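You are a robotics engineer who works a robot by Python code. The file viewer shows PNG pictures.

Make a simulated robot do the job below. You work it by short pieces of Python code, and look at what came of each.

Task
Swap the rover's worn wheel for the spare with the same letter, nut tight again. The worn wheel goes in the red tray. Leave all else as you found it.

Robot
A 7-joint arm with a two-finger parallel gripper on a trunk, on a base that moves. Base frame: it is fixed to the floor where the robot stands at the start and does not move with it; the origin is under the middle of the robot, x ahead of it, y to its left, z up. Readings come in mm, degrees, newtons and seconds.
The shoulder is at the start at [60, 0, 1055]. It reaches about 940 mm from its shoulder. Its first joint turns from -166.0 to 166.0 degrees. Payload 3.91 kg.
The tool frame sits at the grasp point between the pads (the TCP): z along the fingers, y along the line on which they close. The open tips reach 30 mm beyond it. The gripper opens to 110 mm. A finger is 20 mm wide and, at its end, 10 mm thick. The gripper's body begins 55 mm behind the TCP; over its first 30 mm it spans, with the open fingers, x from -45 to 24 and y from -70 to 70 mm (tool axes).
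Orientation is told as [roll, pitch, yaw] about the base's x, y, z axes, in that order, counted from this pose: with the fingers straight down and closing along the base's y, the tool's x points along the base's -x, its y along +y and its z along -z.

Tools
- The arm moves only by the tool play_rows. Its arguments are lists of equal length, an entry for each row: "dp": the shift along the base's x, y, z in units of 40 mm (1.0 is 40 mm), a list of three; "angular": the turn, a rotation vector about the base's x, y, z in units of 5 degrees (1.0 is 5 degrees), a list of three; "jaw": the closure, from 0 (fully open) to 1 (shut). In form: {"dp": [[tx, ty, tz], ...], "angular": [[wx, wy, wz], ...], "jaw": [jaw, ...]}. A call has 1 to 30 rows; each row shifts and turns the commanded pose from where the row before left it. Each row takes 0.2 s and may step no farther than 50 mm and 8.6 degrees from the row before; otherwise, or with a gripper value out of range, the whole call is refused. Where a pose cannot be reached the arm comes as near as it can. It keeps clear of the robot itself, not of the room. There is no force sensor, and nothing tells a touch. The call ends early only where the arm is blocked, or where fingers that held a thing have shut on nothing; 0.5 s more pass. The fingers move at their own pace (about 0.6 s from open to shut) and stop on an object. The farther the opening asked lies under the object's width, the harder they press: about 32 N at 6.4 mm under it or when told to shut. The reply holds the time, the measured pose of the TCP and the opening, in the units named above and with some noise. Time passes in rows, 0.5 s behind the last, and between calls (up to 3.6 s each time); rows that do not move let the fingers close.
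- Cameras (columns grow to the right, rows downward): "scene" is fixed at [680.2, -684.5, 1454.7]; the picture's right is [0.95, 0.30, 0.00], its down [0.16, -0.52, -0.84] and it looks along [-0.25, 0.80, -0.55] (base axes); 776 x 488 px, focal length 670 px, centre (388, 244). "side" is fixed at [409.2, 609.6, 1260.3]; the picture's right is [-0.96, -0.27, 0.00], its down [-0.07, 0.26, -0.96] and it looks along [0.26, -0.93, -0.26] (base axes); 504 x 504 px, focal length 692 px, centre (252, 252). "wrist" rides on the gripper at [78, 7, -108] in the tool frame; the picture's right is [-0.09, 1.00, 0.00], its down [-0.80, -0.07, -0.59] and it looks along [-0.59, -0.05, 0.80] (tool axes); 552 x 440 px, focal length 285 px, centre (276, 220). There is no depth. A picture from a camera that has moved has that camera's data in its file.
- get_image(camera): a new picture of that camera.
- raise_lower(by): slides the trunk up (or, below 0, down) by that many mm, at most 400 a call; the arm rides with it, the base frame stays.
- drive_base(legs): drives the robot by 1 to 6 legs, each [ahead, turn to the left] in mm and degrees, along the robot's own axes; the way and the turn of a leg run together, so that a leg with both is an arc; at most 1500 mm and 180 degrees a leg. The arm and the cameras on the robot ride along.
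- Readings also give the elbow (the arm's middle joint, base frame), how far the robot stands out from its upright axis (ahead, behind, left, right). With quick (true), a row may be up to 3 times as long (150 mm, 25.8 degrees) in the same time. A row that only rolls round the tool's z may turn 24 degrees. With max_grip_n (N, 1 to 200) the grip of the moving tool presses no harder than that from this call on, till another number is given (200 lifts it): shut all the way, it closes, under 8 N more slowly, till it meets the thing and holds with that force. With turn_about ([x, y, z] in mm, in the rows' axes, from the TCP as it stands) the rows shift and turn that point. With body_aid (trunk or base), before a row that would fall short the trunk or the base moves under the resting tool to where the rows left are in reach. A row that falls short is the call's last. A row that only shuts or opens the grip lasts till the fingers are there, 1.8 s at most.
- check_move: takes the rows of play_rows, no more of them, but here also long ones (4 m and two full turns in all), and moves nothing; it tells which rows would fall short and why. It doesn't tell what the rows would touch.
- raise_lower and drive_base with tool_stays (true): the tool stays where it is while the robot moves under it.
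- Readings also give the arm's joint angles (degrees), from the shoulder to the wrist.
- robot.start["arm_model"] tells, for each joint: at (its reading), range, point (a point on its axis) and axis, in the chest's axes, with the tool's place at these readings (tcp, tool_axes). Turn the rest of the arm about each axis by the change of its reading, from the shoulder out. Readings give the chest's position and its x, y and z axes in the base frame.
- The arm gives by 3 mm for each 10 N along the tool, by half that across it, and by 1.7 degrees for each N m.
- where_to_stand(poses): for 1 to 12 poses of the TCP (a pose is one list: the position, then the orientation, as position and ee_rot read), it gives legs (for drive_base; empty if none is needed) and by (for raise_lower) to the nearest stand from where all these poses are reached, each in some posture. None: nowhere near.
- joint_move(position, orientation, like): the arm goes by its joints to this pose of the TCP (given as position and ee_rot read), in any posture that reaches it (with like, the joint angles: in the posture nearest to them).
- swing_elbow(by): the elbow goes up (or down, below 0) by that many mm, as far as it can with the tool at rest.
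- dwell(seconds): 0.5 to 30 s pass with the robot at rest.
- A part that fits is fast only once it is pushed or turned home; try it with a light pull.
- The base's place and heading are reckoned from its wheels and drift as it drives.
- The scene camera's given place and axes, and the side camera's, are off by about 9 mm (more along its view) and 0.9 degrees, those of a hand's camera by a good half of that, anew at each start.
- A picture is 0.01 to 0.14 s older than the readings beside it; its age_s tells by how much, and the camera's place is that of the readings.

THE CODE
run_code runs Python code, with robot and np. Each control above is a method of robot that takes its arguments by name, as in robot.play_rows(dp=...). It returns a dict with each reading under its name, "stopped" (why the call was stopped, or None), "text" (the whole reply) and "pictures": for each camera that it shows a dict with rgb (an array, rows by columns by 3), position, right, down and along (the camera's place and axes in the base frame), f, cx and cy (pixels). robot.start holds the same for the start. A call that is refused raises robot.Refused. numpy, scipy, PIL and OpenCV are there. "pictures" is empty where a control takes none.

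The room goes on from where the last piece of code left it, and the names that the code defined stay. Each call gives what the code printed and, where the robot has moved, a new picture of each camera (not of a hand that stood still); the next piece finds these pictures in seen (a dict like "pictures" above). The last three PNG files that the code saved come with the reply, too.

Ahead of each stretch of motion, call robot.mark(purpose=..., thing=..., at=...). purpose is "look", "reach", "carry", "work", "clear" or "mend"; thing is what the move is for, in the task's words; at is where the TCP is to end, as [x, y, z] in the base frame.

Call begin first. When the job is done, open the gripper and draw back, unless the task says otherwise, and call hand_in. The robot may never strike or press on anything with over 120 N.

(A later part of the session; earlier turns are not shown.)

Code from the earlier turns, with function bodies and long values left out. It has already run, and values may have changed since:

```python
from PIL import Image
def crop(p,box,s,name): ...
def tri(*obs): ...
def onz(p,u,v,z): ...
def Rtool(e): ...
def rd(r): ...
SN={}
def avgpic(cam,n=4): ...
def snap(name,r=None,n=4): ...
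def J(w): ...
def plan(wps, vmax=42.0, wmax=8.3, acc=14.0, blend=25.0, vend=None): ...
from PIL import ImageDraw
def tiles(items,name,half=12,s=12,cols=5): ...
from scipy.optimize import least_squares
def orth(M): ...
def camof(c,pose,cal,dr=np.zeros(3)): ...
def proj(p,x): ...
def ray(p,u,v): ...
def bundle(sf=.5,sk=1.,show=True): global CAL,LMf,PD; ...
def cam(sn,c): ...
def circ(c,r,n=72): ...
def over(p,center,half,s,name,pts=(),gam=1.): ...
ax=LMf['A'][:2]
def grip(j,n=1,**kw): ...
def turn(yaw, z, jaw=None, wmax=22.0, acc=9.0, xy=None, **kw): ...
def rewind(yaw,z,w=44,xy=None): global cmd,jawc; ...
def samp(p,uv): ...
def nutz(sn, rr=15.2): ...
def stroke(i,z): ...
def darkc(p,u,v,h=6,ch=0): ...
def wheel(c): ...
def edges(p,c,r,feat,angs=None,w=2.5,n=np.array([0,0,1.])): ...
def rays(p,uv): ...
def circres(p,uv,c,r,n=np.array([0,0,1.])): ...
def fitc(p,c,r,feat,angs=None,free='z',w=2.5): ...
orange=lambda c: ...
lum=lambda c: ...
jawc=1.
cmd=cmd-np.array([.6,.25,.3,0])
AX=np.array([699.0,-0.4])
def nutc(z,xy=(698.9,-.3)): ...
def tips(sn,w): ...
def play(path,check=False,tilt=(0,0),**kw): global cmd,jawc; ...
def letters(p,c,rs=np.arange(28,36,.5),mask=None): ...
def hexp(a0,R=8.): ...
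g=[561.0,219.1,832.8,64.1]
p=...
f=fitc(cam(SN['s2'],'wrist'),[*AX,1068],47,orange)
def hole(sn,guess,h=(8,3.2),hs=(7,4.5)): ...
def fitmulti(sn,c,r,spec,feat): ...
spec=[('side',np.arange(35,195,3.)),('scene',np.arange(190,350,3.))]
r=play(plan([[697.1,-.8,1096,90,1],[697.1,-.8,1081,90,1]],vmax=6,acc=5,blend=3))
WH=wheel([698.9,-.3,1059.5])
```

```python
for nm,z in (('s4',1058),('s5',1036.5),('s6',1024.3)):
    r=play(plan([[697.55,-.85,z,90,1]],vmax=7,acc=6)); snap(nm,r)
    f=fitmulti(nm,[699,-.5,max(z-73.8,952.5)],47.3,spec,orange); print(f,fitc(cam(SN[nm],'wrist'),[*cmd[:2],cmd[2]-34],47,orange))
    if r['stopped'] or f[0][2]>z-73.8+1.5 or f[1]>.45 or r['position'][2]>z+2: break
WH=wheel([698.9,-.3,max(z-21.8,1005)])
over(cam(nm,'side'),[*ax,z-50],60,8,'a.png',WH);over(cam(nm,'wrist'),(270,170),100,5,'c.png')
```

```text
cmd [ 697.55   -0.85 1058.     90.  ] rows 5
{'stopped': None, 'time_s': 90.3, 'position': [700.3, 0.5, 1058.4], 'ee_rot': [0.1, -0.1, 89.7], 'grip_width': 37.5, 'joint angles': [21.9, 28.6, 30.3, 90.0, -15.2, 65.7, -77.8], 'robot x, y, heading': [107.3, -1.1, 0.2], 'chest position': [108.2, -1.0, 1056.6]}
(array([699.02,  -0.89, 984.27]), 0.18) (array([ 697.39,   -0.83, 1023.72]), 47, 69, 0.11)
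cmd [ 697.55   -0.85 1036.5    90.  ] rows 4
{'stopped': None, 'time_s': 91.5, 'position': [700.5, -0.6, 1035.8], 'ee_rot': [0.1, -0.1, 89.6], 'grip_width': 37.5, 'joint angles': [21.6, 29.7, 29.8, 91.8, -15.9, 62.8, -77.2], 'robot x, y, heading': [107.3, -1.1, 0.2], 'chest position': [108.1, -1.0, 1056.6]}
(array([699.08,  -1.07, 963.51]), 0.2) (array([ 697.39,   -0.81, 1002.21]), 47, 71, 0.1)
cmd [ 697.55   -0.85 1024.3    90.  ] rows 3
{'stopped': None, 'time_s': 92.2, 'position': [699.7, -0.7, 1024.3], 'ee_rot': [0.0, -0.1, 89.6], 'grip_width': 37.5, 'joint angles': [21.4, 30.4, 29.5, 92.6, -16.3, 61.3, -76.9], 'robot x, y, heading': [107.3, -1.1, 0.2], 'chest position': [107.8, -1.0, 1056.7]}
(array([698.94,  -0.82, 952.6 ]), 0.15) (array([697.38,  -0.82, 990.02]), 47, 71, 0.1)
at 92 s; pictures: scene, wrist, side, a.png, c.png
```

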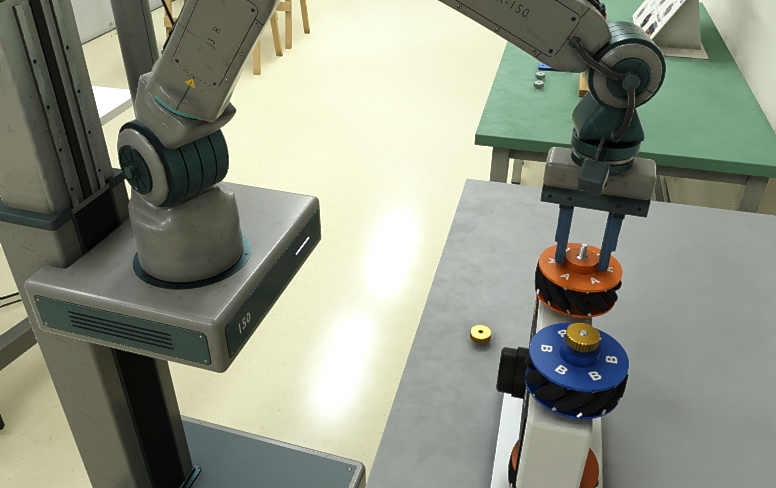

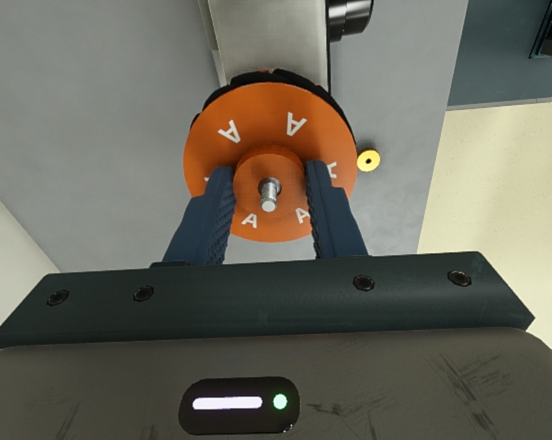

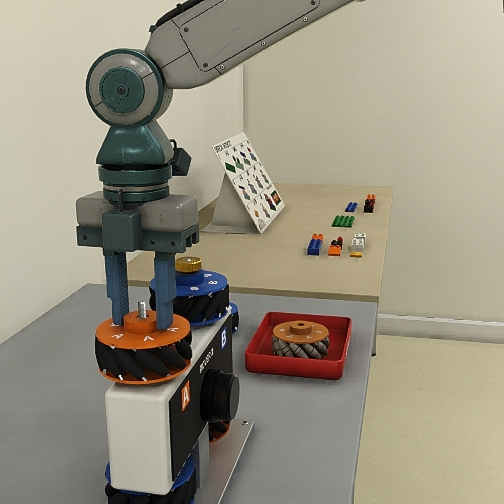

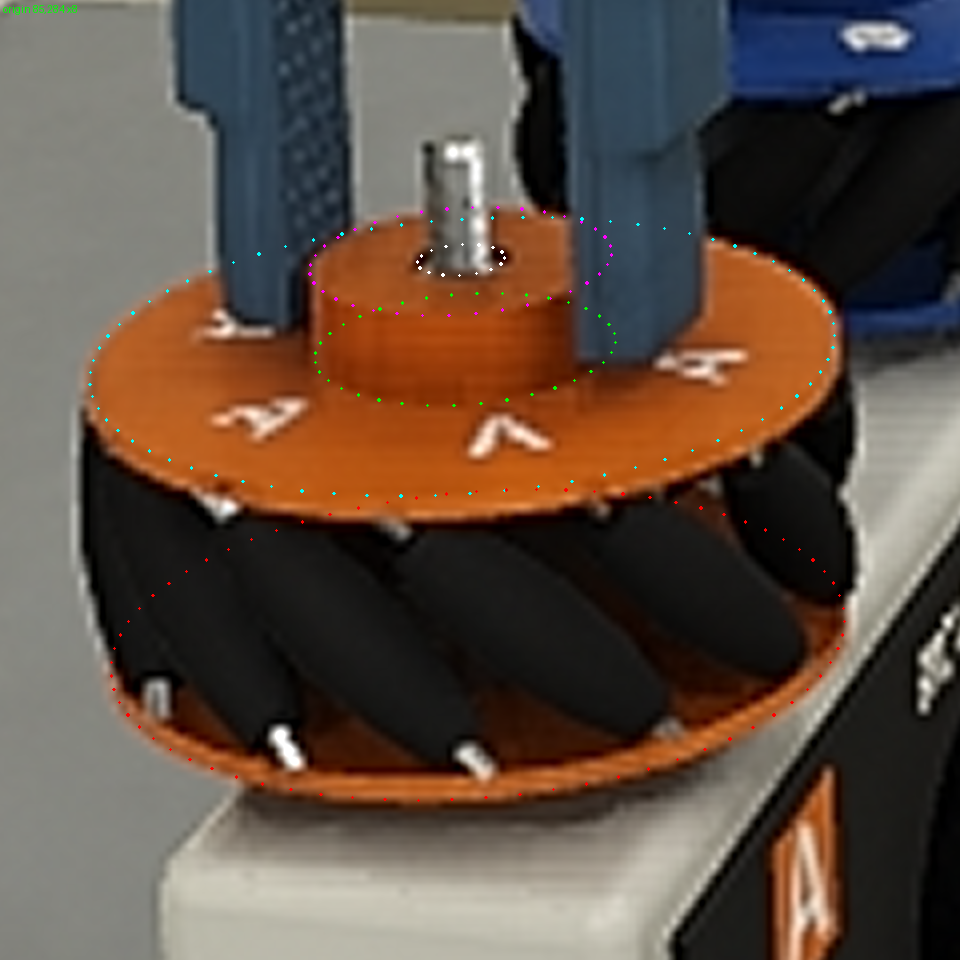

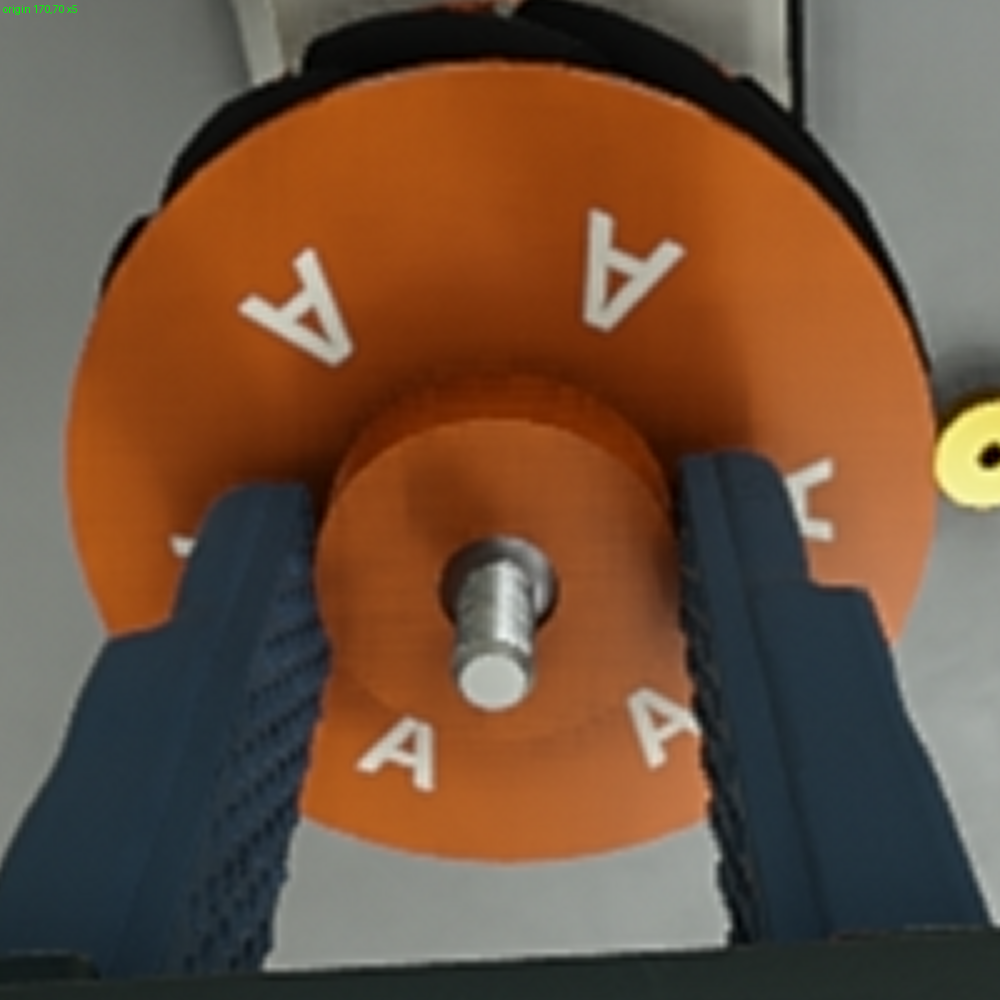

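```python
robot.mark(purpose='clear',thing='spare wheel A',at=cmd[:3].tolist())
j=J(52); r=grip(j); snap('s7',r)
print(fitc(cam(SN['s7'],'wrist'),[*AX,993],47,orange))
NP=[578.8,100.0]
p=plan([[*cmd[:2],1074,90,j],[640,50,1072,90,j],[586,95,1015,90,j],[*NP,900,90,j],[*NP,794.6,90,j]],acc=12,vend=7,blend=20)
print(p.round(0)[:7]);print(play(p,check=True))
robot.mark(purpose='reach',thing='nut',at=[*NP,794])
r=play(p); snap('p0',r)
print(fitmulti('p0',[699,-.5,952.5],47.3,[('scene',np.arange(190,350,3.)),('side',np.arange(35,130,3.))],orange))
def nuthole(sn,dz=18.7):
    p=cam(SN[sn],'wrist'); u,v=darkc(p,269.5,191.3,13); return round(u,2),round(v,2),onz(p,u,v,SN[sn]['cmd'][2]-dz).round(2)
for sn in ('nutdown','nutrel','p0'):
    h=nuthole(sn); print(sn,h,fitc(cam(SN[sn],'wrist'),h[2],15.3,orange,w=1.5))
over(cam('p0','wrist'),(270,187),72,7,'b.png',nutc(775.7,NP))
```

```text
cmd [ 697.55   -0.85 1024.3    90.  ] rows 1
{'stopped': None, 'time_s': 92.8, 'position': [699.0, -0.2, 1024.7], 'ee_rot': [0.1, -0.1, 89.6], 'grip_width': 51.8, 'joint angles': [21.3, 30.5, 29.4, 92.6, -16.4, 61.3, -76.9], 'robot x, y, heading': [107.3, -1.1, 0.2], 'chest position': [107.9, -1.0, 1056.6]}
(array([697.11,  -0.8 , 991.31]), 47, 72, 0.09)
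[[ 698.   -1. 1024.   90.    1.]
 [ 698.   -1. 1031.   90.    1.]
 [ 698.   -1. 1050.   90.    1.]
 [ 689.    7. 1073.   90.    1.]
 [ 659.   34. 1073.   90.    1.]
 [ 630.   59. 1061.   90.    1.]
 [ 605.   79. 1035.   90.    1.]]
every row is in reach
cmd [578.8 100.  794.6  90. ] rows 15
{'stopped': None, 'time_s': 96.1, 'position': [579.5, 101.8, 792.8], 'ee_rot': [0.0, 0.0, 89.6], 'grip_width': 51.8, 'joint angles': [0.0, 42.2, 16.2, 120.7, -31.4, 21.1, -47.8], 'robot x, y, heading': [107.3, -1.1, 0.2], 'chest position': [108.0, -1.0, 1056.6]}
(array([698.72,  -0.65, 952.5 ]), 0.19)
nutdown (269.43, 191.27, array([580.03,  99.87, 775.7 ])) (array([580.03, 100.64, 774.25]), 15.3, 90, 0.1)
nutrel (269.8, 191.68, array([579.86, 100.12, 775.7 ])) (array([579.82, 101.02, 774.09]), 15.3, 90, 0.05)
p0 (268.93, 190.52, array([579.03,  99.41, 775.9 ])) (array([578.99, 100.52, 773.95]), 15.3, 90, 0.05)
at 96 s; pictures: scene, wrist, side, b.png
```

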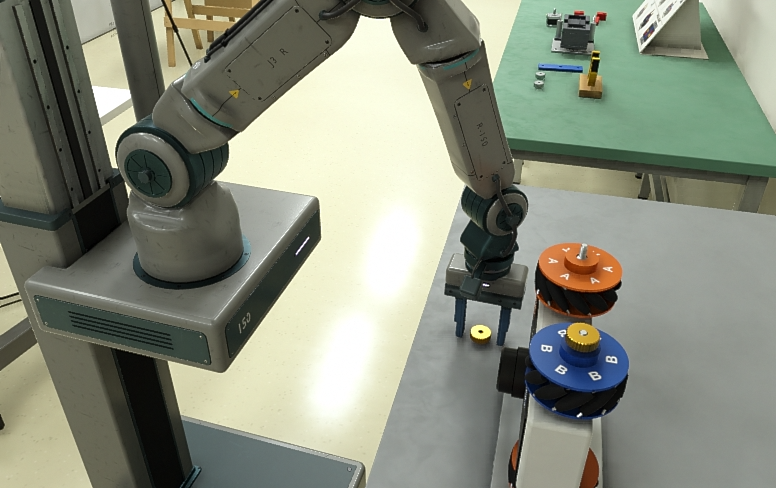

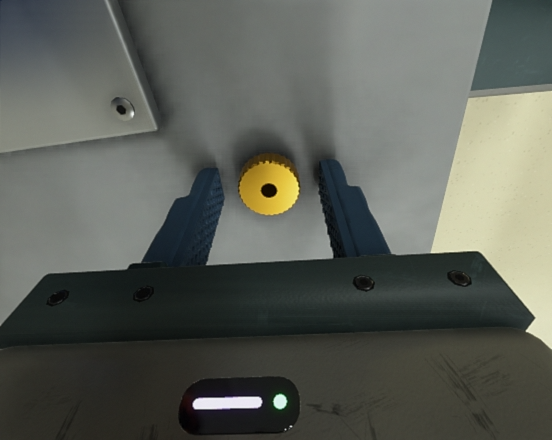

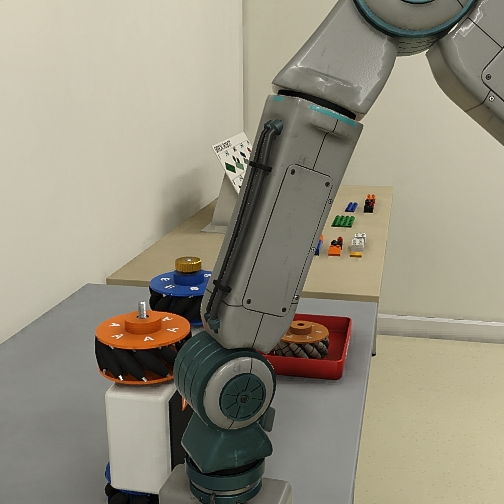

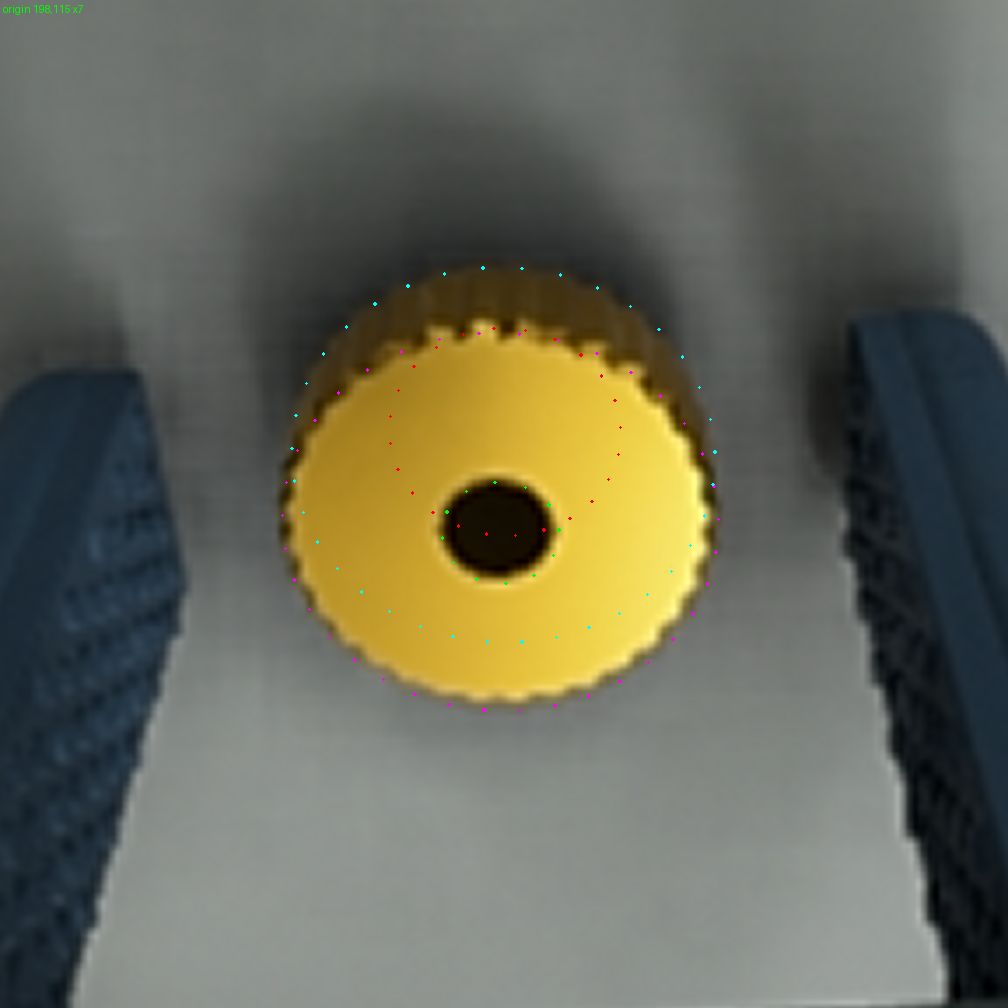

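```python
g=[579.0,99.8,794.2,90]
r=play([[*cmd,jawc],[*g,J(38)],[*g,1.]]); snap('p1',r); print(nuthole('p1'))
assert 28<r['grip_width']<33
p=plan([[579,99.8,850,94,1],[582,98,975,118,1],[625,62,1062,152,1],[697.5,-.7,1068,195,1],[697.5,-.7,1058.5,200,1]],acc=11,vend=9,blend=22)
print(p.round(0)[-10:]);print(play(p,check=True))
robot.mark(purpose='carry',thing='nut',at=[*AX,1043])
r=play(p); snap('p2',r)
def rel(sn):
    # wheel plate's centre and the nut's hole, from the TCP, in base axes
    c=SN[sn]['cmd']; f=fitc(cam(SN[sn],'wrist'),[*c[:2],992.5],47,orange); h=nuthole(sn)
    Rt=Rtool([0,0,c[3]])
    print(sn,'plate',(f[0]-c[:3]).round(2),'tool',(Rt.T@(f[0]-c[:3])).round(2),'nut px',h[:2],'nut tool',(Rt.T@(h[2]-c[:3])).round(2),'nutz',nutz(sn))
for sn in ('m2','m3','p2'): rel(sn)
over(cam('p2','side'),[*ax,1020],30,15,'a.png',nutc(1040));over(cam('p2','scene'),[*ax,1020],30,15,'b.png',nutc(1040));over(cam('p2','wrist'),(270,160),100,5,'c.png')
```

```text
cmd [579.   99.8 794.2  90. ] rows 2
{'stopped': None, 'time_s': 97.1, 'position': [580.9, 99.8, 792.0], 'ee_rot': [0.0, 0.0, 89.6], 'grip_width': 30.2, 'joint angles': [0.2, 42.2, 16.2, 120.6, -31.4, 21.1, -47.9], 'robot x, y, heading': [107.3, -1.1, 0.2], 'chest position': [108.0, -1.0, 1056.6]}
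(269.41, 192.45, array([579.1 , 100.35, 775.5 ]))
[[ 619.   67. 1049.  147.    1.]
 [ 630.   58. 1062.  155.    1.]
 [ 643.   46. 1064.  163.    1.]
 [ 657.   35. 1065.  171.    1.]
 [ 670.   23. 1066.  179.    1.]
 [ 683.   12. 1067.  186.    1.]
 [ 693.    4. 1067.  192.    1.]
 [ 697.   -0. 1065.  196.    1.]
 [ 697.   -1. 1060.  199.    1.]
 [ 698.   -1. 1058.  200.    1.]]
every row is in reach
cmd [ 697.5   -0.7 1058.5  200. ] rows 19
{'stopped': None, 'time_s': 101.4, 'position': [698.8, 0.8, 1058.0], 'ee_rot': [0.0, 0.0, -160.0], 'grip_width': 30.2, 'joint angles': [41.0, 40.4, 63.8, 89.9, -37.4, 73.4, -171.5], 'robot x, y, heading': [107.3, -1.1, 0.2], 'chest position': [107.9, -0.9, 1056.6]}
m2 plate [ -0.6   -0.18 -56.41] tool [-0.39  0.49 56.41] nut px (269.58, 191.28) nut tool [ 0.12  0.05 18.7 ] nutz 1030.15
m3 plate [  0.01   0.12 -65.63] tool [-0.02 -0.12 65.63] nut px (269.02, 190.49) nut tool [ 0.6  -0.19 18.7 ] nutz 1039.15
p2 plate [ -0.06  -0.51 -66.71] tool [-0.23  0.46 66.71] nut px (269.44, 192.15) nut tool [-0.37 -0.07 18.7 ] nutz 1040.55
at 101 s; pictures: scene, wrist, side, a.png, b.png, c.png
```

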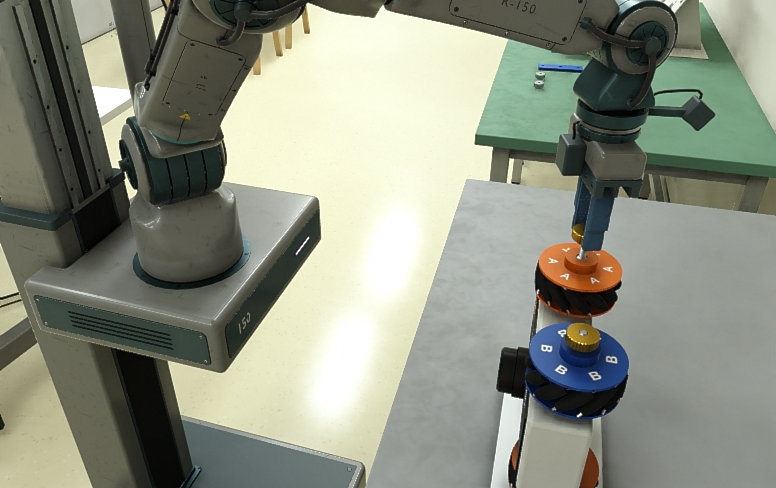

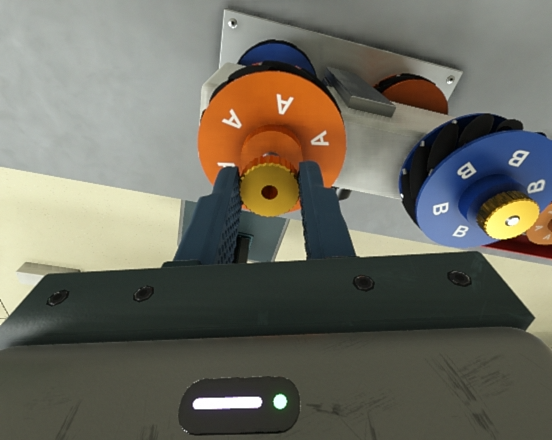

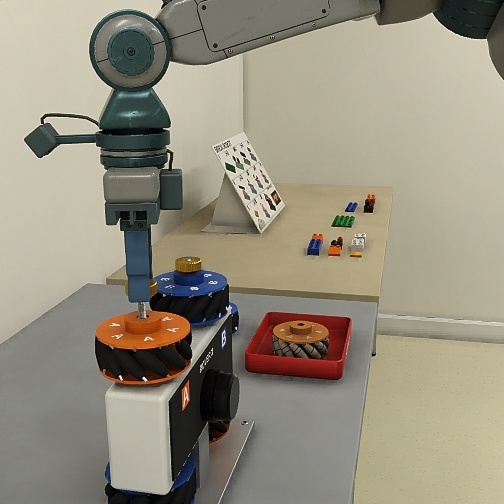

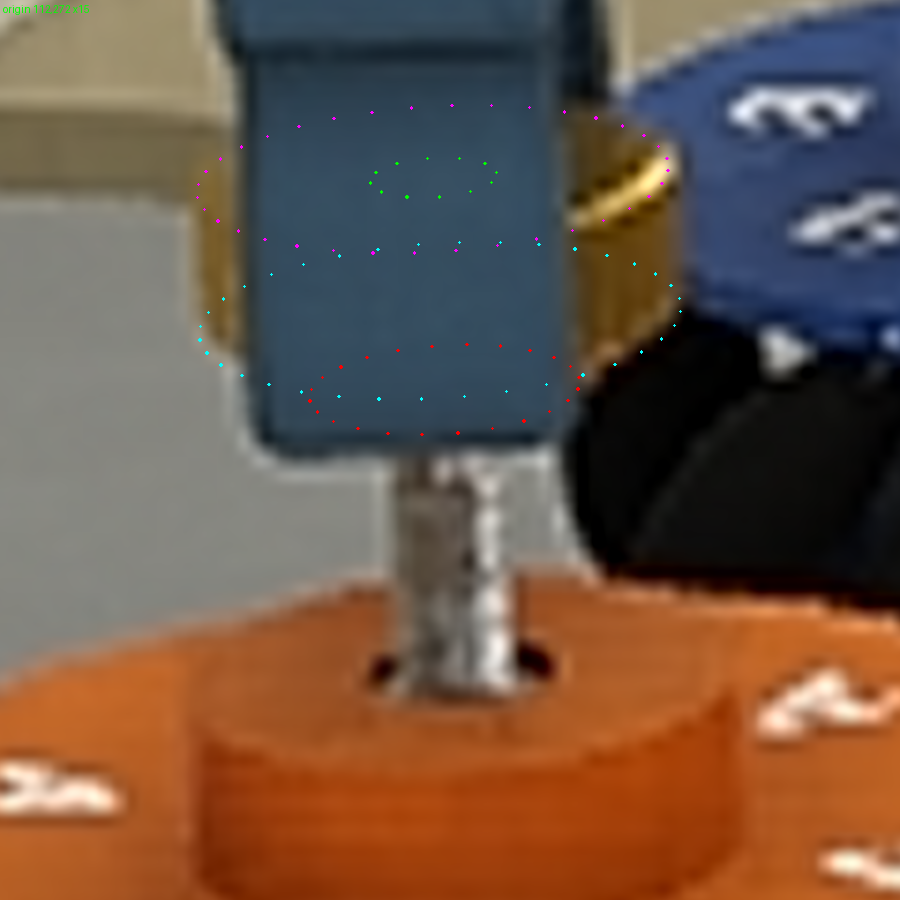

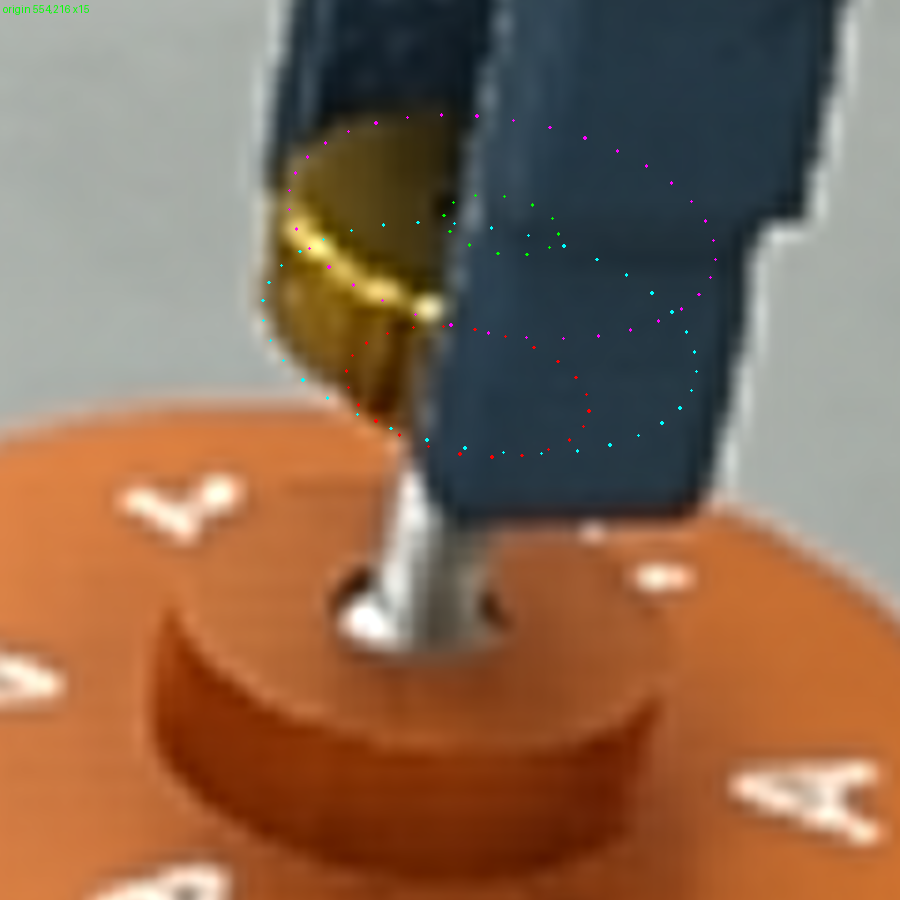

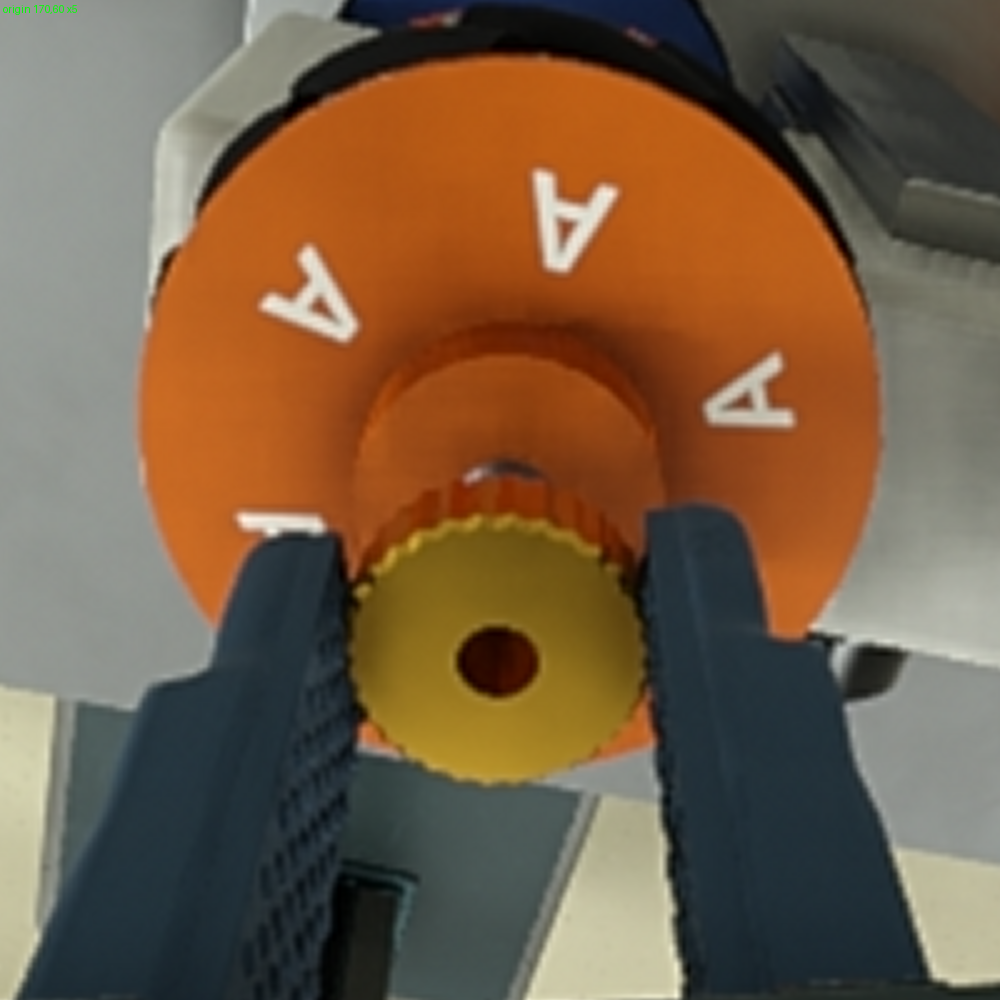

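```python
A2=[697.65,-1.05]
r=play([[*cmd,1],[*A2,1056.5,199,1],[*A2,1054,197,1],[*A2,1051.5,194,1],[*A2,1049.3,191,1]]); snap('p3',r); rel('p3')
if nutz('p3')<1032.6 and not r['stopped']:
    r=play([[*cmd,1],[*A2,1047.3,188,1],[*A2,1045,184,1],[*A2,1043,180,1],[*A2,1041.4,177,1]]); snap('p4',r); rel('p4'); nm='p4'
else: nm='p3'
over(cam(nm,'side'),[*ax,1020],30,15,'a.png',nutc(1025));over(cam(nm,'wrist'),(270,187),72,7,'c.png')
```

```text
cmd [ 697.65   -1.05 1049.3   191.  ] rows 4
{'stopped': None, 'time_s': 102.6, 'position': [698.5, 0.5, 1048.2], 'ee_rot': [0.0, 0.0, -169.0], 'grip_width': 30.2, 'joint angles': [41.6, 41.6, 64.8, 90.9, -39.0, 72.8, -161.3], 'robot x, y, heading': [107.3, -1.1, 0.2], 'chest position': [107.0, 1.3, 1054.9]}
p3 plate [  0.29  -0.35 -56.54] tool [ 0.22  0.4  56.54] nut px (269.53, 192.19) nut tool [-0.4  -0.03 18.7 ] nutz 1030.8
cmd [ 697.65   -1.05 1041.4   177.  ] rows 4
{'stopped': None, 'time_s': 103.7, 'position': [700.3, -0.1, 1041.9], 'ee_rot': [0.0, 0.0, 176.9], 'grip_width': 29.7, 'joint angles': [39.9, 40.2, 61.2, 91.3, -36.9, 70.8, -148.7], 'robot x, y, heading': [107.3, -1.1, 0.2], 'chest position': [106.7, 1.3, 1055.0]}
p4 plate [ -0.32  -0.26 -50.42] tool [-0.31  0.28 50.42] nut px (269.3, 192.37) nut tool [-0.5  -0.15 18.7 ] nutz 1024.7
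at 104 s; pictures: scene, wrist, side, a.png, c.png
```

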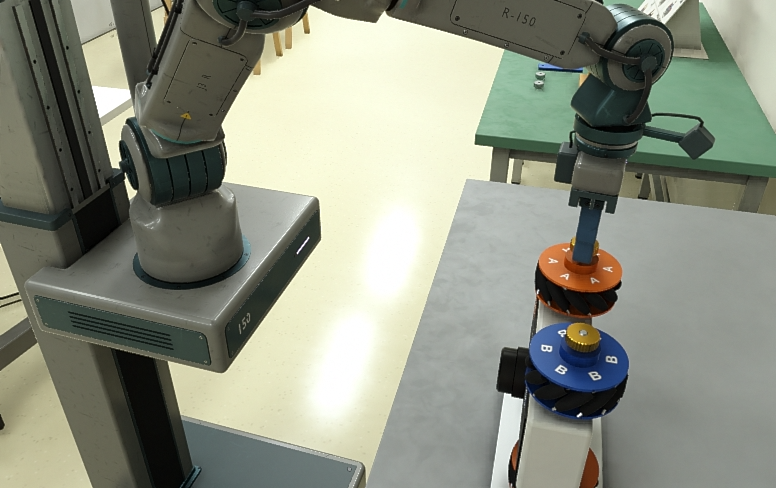

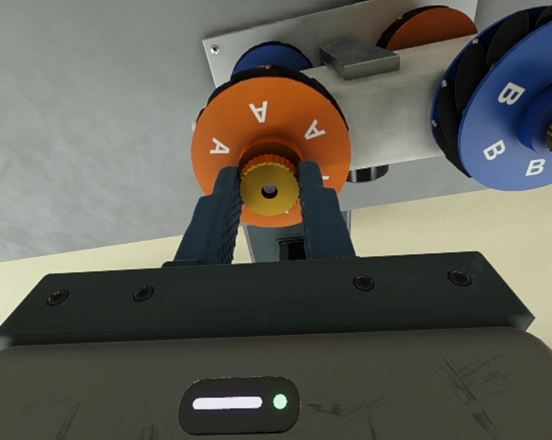

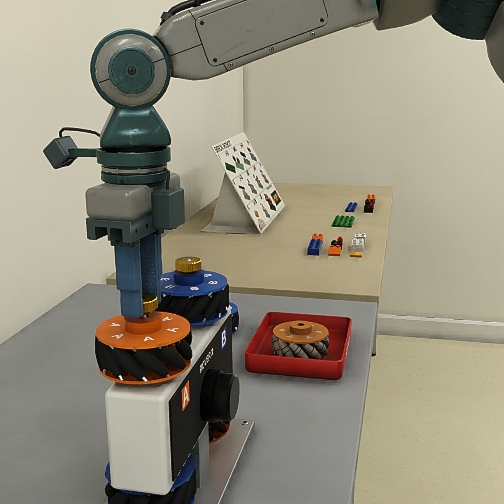

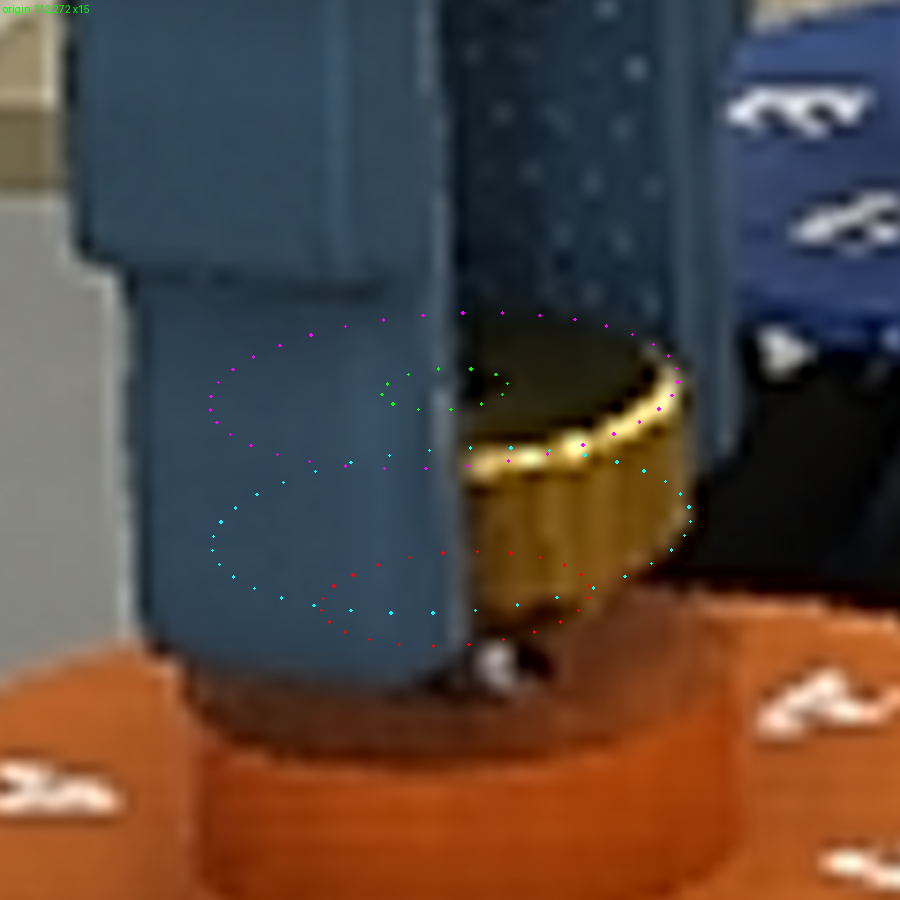

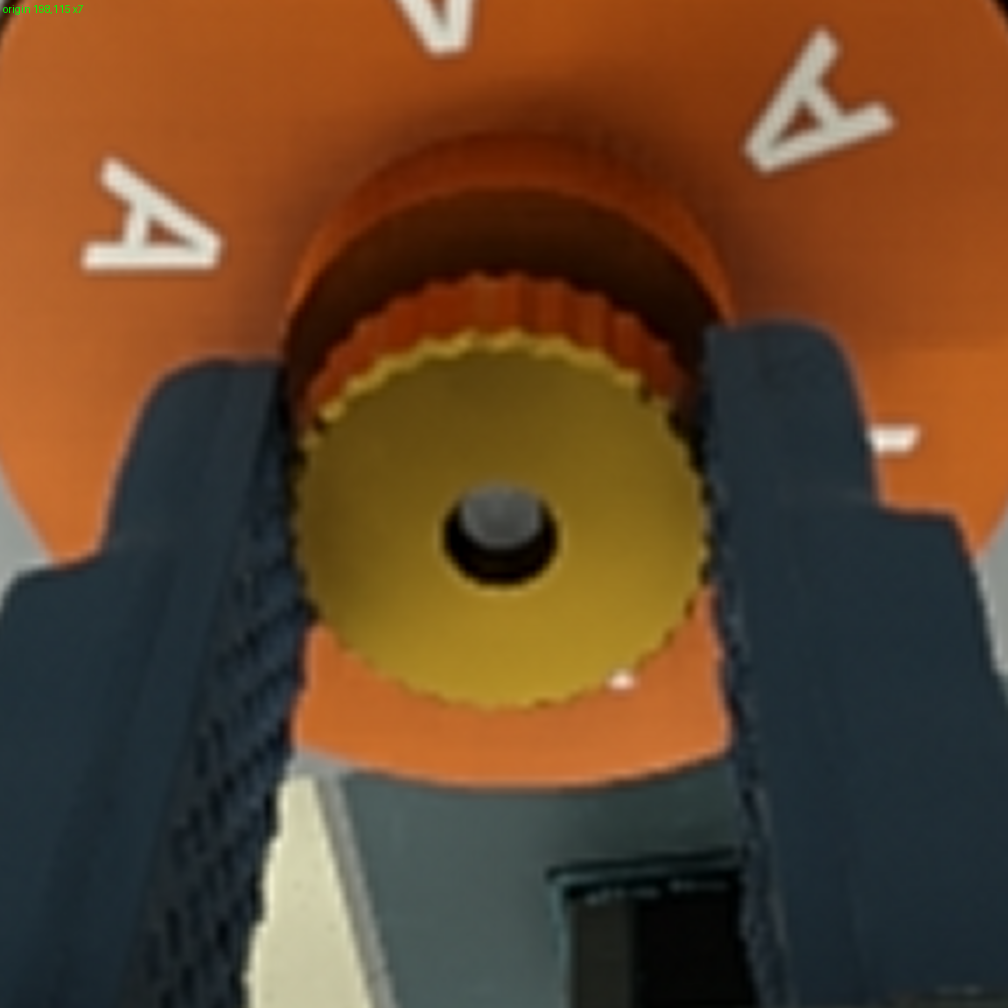

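```python
robot.mark(purpose='work',thing='nut',at=[*AX,1040.5])
p=turn(-170,1040.5); print(play(p,check=True))
r=play(p); snap('q1',r); rel('q1')
over(cam('q1','side'),[*ax,1015],30,12,'a.png',nutc(1023.7));over(cam('q1','wrist'),(270,187),60,6,'c.png')
```

```text
every row is in reach
cmd [ 697.65   -1.05 1040.5  -170.  ] rows 18
{'stopped': None, 'time_s': 107.6, 'position': [698.6, -0.2, 1041.6], 'ee_rot': [0.0, 0.2, -170.6], 'grip_width': 29.7, 'joint angles': [-9.9, 27.4, -13.8, 91.3, 7.2, 62.2, 164.8], 'robot x, y, heading': [107.3, -1.1, 0.2], 'chest position': [108.5, 0.6, 1055.2]}
q1 plate [ -0.33  -0.19 -49.87] tool [-0.36  0.13 49.87] nut px (269.06, 193.74) nut tool [-1.28 -0.35 18.7 ] nutz 1023.55
at 108 s; pictures: scene, wrist, side, a.png, c.png
```

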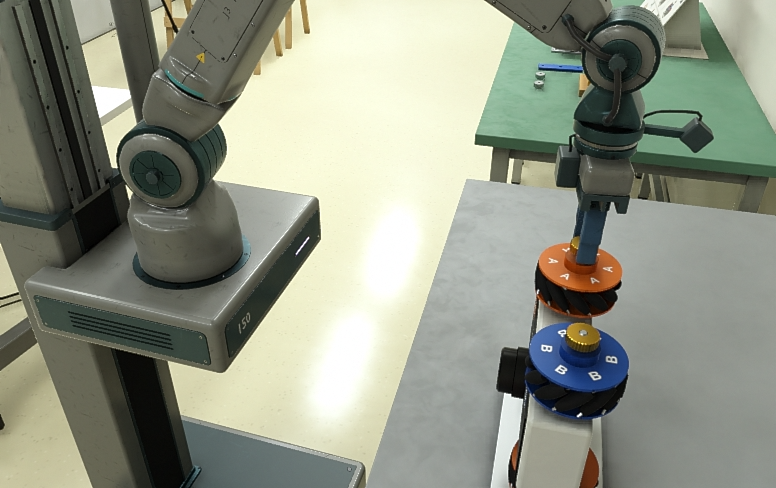

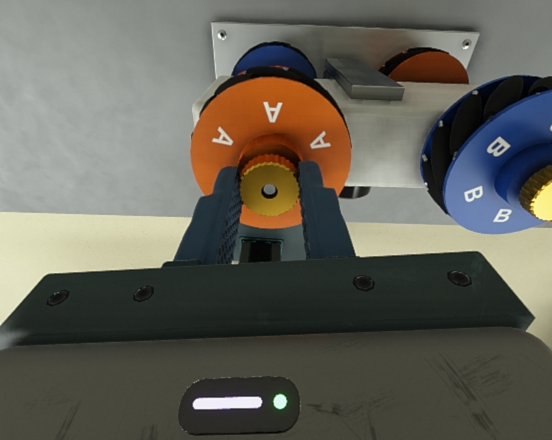

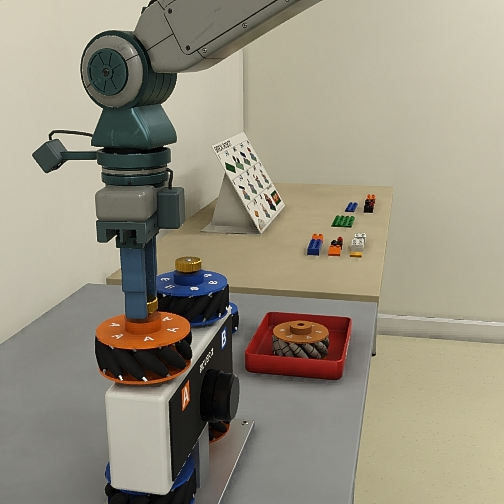

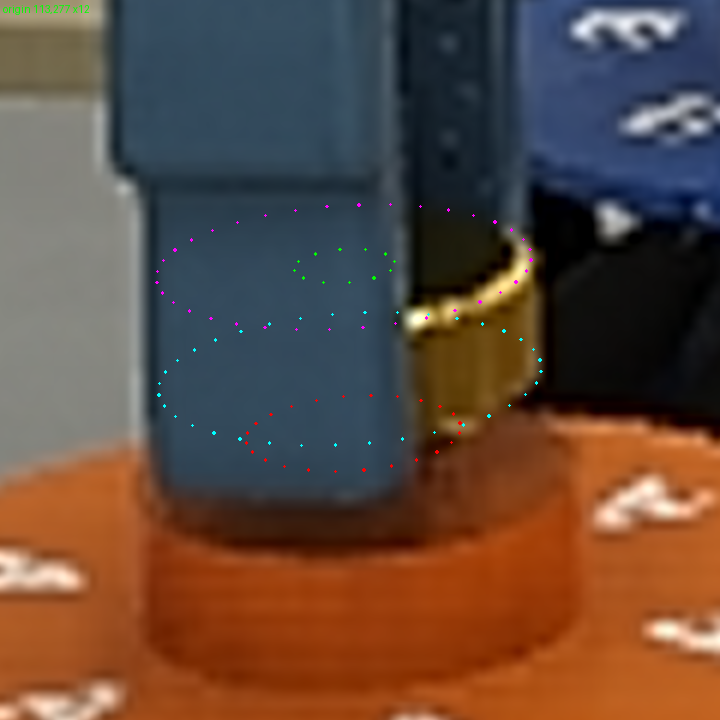

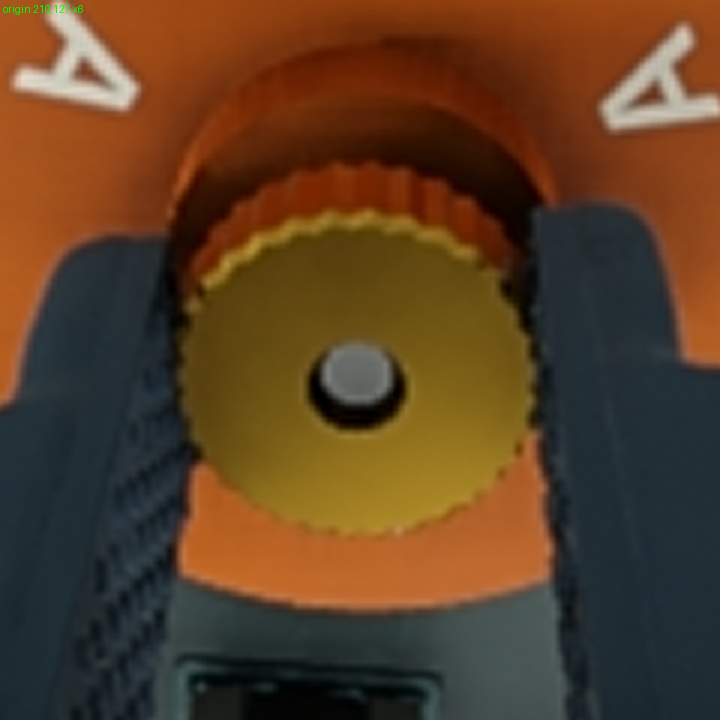

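```python
def cw(nm,z,y1=-173,y0=198):
    robot.mark(purpose='work',thing='nut',at=[*AX,z])
    p=rewind(y0,z); c_=play(p,check=True); assert c_.startswith('every'),c_
    r=play(p); snap(nm+'a',r); rel(nm+'a'); assert not r['stopped']
    z2=z-1.25*(y0-y1)/360-.2
    robot.mark(purpose='work',thing='nut',at=[*AX,z2])
    p=turn(y1,z2); c_=play(p,check=True); assert c_.startswith('every'),c_
    r=play(p); snap(nm,r); rel(nm); assert not r['stopped']
cw('q2',1041.9)
if 1.0<nutz('q1')-nutz('q2')<1.6: cw('q3',1040.6); nm='q3'
else: nm='q2'
over(cam(nm,'side'),[*ax,1015],30,12,'a.png',nutc(1021.1));over(cam(nm,'wrist'),(270,187),60,6,'c.png')
```

```text
cmd [ 697.65   -1.05 1041.9   198.  ] rows 21
{'stopped': None, 'time_s': 112.9, 'position': [699.8, 1.4, 1039.8], 'ee_rot': [0.1, -0.2, -162.0], 'grip_width': 30.8, 'joint angles': [41.5, 42.5, 64.8, 91.5, -40.0, 72.3, -167.5], 'robot x, y, heading': [107.4, -1.1, 0.2], 'chest position': [108.9, 0.9, 1055.5]}
q2a plate [ -0.23  -0.06 -49.25] tool [-0.24 -0.01 49.25] nut px (269.54, 194.68) nut tool [-1.85 -0.16 18.7 ] nutz 1023.6
cmd [ 697.65   -1.05 1040.41 -173.  ] rows 20
{'stopped': None, 'time_s': 117.3, 'position': [699.3, 0.5, 1039.1], 'ee_rot': [0.0, -0.1, -173.1], 'grip_width': 30.8, 'joint angles': [-10.1, 27.5, -14.0, 91.4, 7.3, 62.1, 167.4], 'robot x, y, heading': [107.3, -1.1, 0.2], 'chest position': [108.6, 1.2, 1055.3]}
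q2 plate [ -0.18  -0.29 -47.42] tool [-0.21  0.27 47.42] nut px (268.94, 193.73) nut tool [-1.27 -0.41 18.7 ] nutz 1022.3
cmd [ 697.65   -1.05 1040.6   198.  ] rows 22
{'stopped': None, 'time_s': 122.6, 'position': [699.1, 0.4, 1039.2], 'ee_rot': [0.1, -0.2, -161.8], 'grip_width': 30.9, 'joint angles': [42.0, 43.3, 65.9, 91.5, -40.9, 72.7, -167.1], 'robot x, y, heading': [107.3, -1.1, 0.2], 'chest position': [108.7, 1.0, 1055.3]}
q3a plate [ -0.01  -0.06 -48.08] tool [-0.03  0.05 48.08] nut px (269.38, 193.44) nut tool [-1.12 -0.17 18.7 ] nutz 1022.35
cmd [ 697.65   -1.05 1039.11 -173.  ] rows 20
{'stopped': None, 'time_s': 127.0, 'position': [699.1, -0.5, 1038.2], 'ee_rot': [0.0, 0.0, -173.2], 'grip_width': 30.9, 'joint angles': [-10.5, 27.6, -14.6, 91.6, 7.6, 61.9, 167.2], 'robot x, y, heading': [107.3, -1.1, 0.2], 'chest position': [108.4, 1.1, 1055.1]}
q3 plate [  0.02  -0.24 -46.23] tool [-0.01  0.24 46.23] nut px (268.53, 190.76) nut tool [ 0.46 -0.45 18.7 ] nutz 1020.9
at 127 s; pictures: scene, wrist, side, a.png, c.png
```

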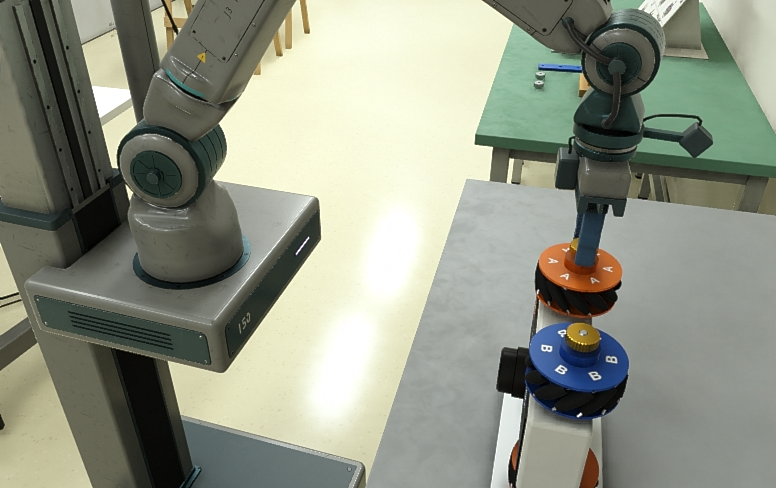

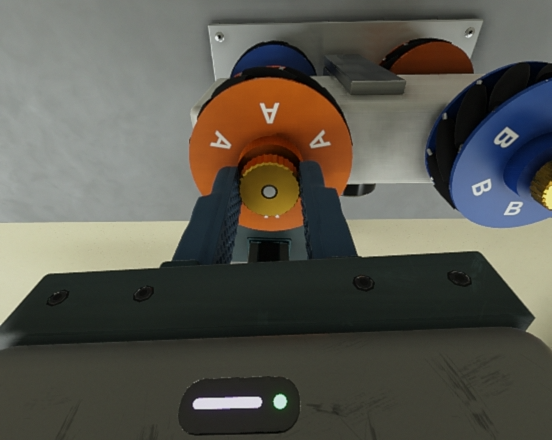

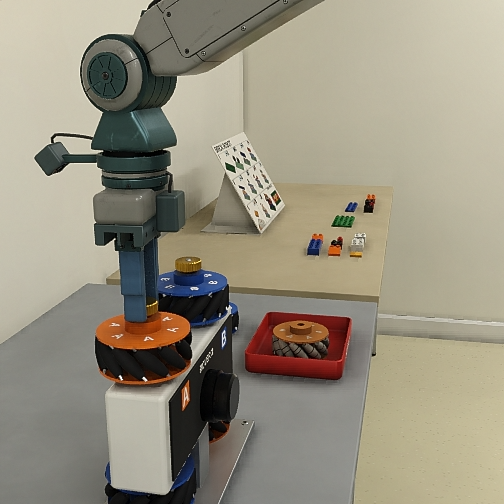

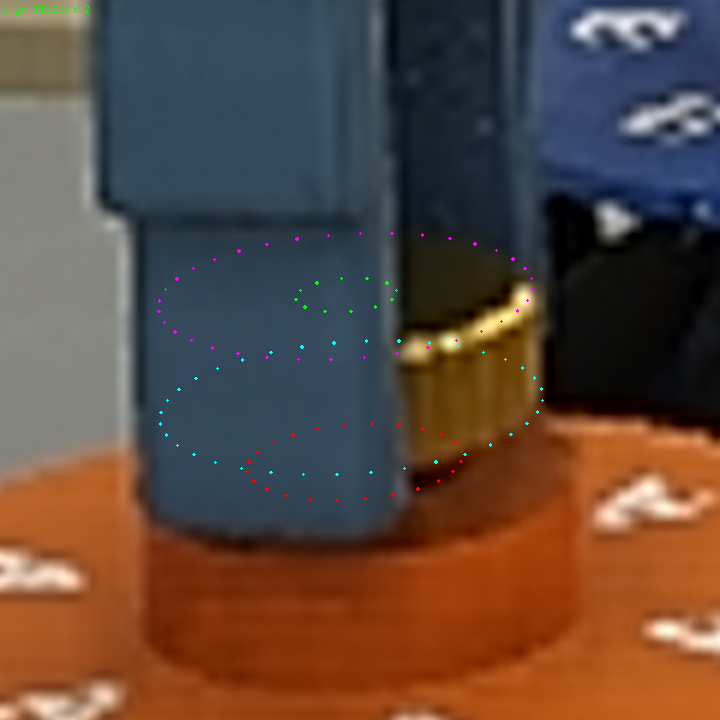

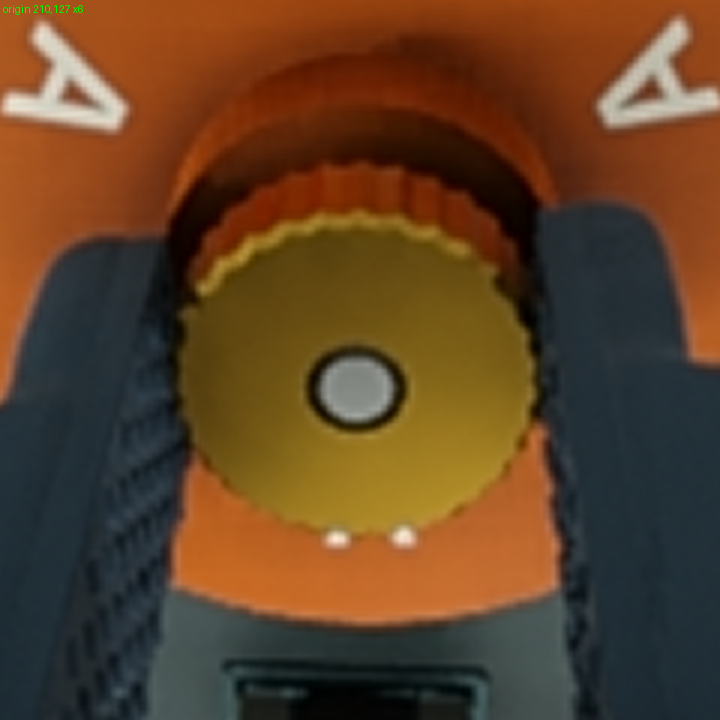

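```python
cw('q4',1039.4,y1=-135)
robot.mark(purpose='work',thing='nut',at=[*AX,1037.9])
p=turn(-174,1037.9,wmax=7,acc=6); print(play(p,check=True))
r=play(p); snap('q5',r); rel('q5'); print(r['text'])
def strip(names,name,c=(270,183),half=40,s=8,gam=.8):
    ims=[over(cam(SN[n],'wrist'),c,half,s,None,gam=gam) for n in names]; T=ims[0].width
    o=Image.new('RGB',(T*min(2,len(ims)),T*((len(ims)+1)//2)))
    for i,m in enumerate(ims): ImageDraw.Draw(m).text((3,15),names[i],fill=(0,255,0)); o.paste(m,((i%2)*T,(i//2)*T))
    o.save(name)
strip(['q4a','q4','q5','n0shut'],'a.png')
over(cam('q5','side'),[*ax,1015],30,12,'b.png',nutc(1019.8));over(cam('n0shut','side'),[*ax,1015],30,12,'c.png',nutc(1019.8))
```

```text
cmd [ 697.65   -1.05 1039.4   198.  ] rows 22
{'stopped': None, 'time_s': 132.4, 'position': [698.3, 0.8, 1035.9], 'ee_rot': [-0.4, 0.1, -162.1], 'grip_width': 29.9, 'joint angles': [42.0, 42.8, 65.1, 92.0, -40.2, 71.6, -167.3], 'robot x, y, heading': [107.3, -1.1, 0.2], 'chest position': [108.6, 1.0, 1055.8]}
q4a plate [  0.55  -0.07 -45.95] tool [ 0.5   0.24 45.95] nut px (269.71, 191.01) nut tool [ 0.28  0.12 18.7 ] nutz 1021.0
cmd [ 697.65   -1.05 1038.04 -135.  ] rows 18
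{'stopped': None, 'time_s': 136.4, 'position': [698.6, 0.5, 1036.3], 'ee_rot': [-0.1, -0.2, -134.8], 'grip_width': 29.8, 'joint angles': [-4.5, 27.2, -6.3, 91.8, 3.2, 61.4, 132.2], 'robot x, y, heading': [107.3, -1.1, 0.2], 'chest position': [108.5, 1.0, 1055.1]}
q4 plate [  0.43   0.49 -44.72] tool [ 0.65 -0.04 44.72] nut px (269.69, 190.35) nut tool [ 0.65  0.16 18.7 ] nutz 1019.55
every row is in reach
cmd [ 697.65   -1.05 1037.9  -174.  ] rows 7
{'stopped': None, 'time_s': 138.1, 'position': [700.0, -0.1, 1034.5], 'ee_rot': [-0.2, -0.2, -173.7], 'grip_width': 31.0, 'joint angles': [-10.8, 27.9, -15.1, 91.6, 8.0, 61.8, 167.4], 'robot x, y, heading': [107.3, -1.1, 0.2], 'chest position': [108.6, 1.1, 1055.1]}
q5 plate [ -0.5   -0.34 -44.31] tool [-0.53  0.29 44.31] nut px (267.47, 189.11) nut tool [ 1.45 -0.88 18.7 ] nutz 1019.7
time_s: 138.1
position: [700.0, -0.1, 1034.5]
ee_rot: [-0.2, -0.2, -173.7]
grip_width: 31.0
joint angles: [-10.8, 27.9, -15.1, 91.6, 8.0, 61.8, 167.4]
elbow: [375.0, 29.2, 1374.5]
joints allow a turn about the tool's z of: [40.0, -360.0]
trunk travel left (down, up): [-500.0, 110.0]
robot x, y, heading: [107.3, -1.1, 0.2]
stands out: [694.0, 250.0, 258.0, 258.0]
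chest position: [108.6, 1.1, 1055.1]
chest axes: [[1.0, 0.0019, 0.0], [-0.0019, 1.0, 0.0], [0.0, 0.0, 1.0]]
at 138 s; pictures: scene, wrist, side, a.png, b.png, c.png
```

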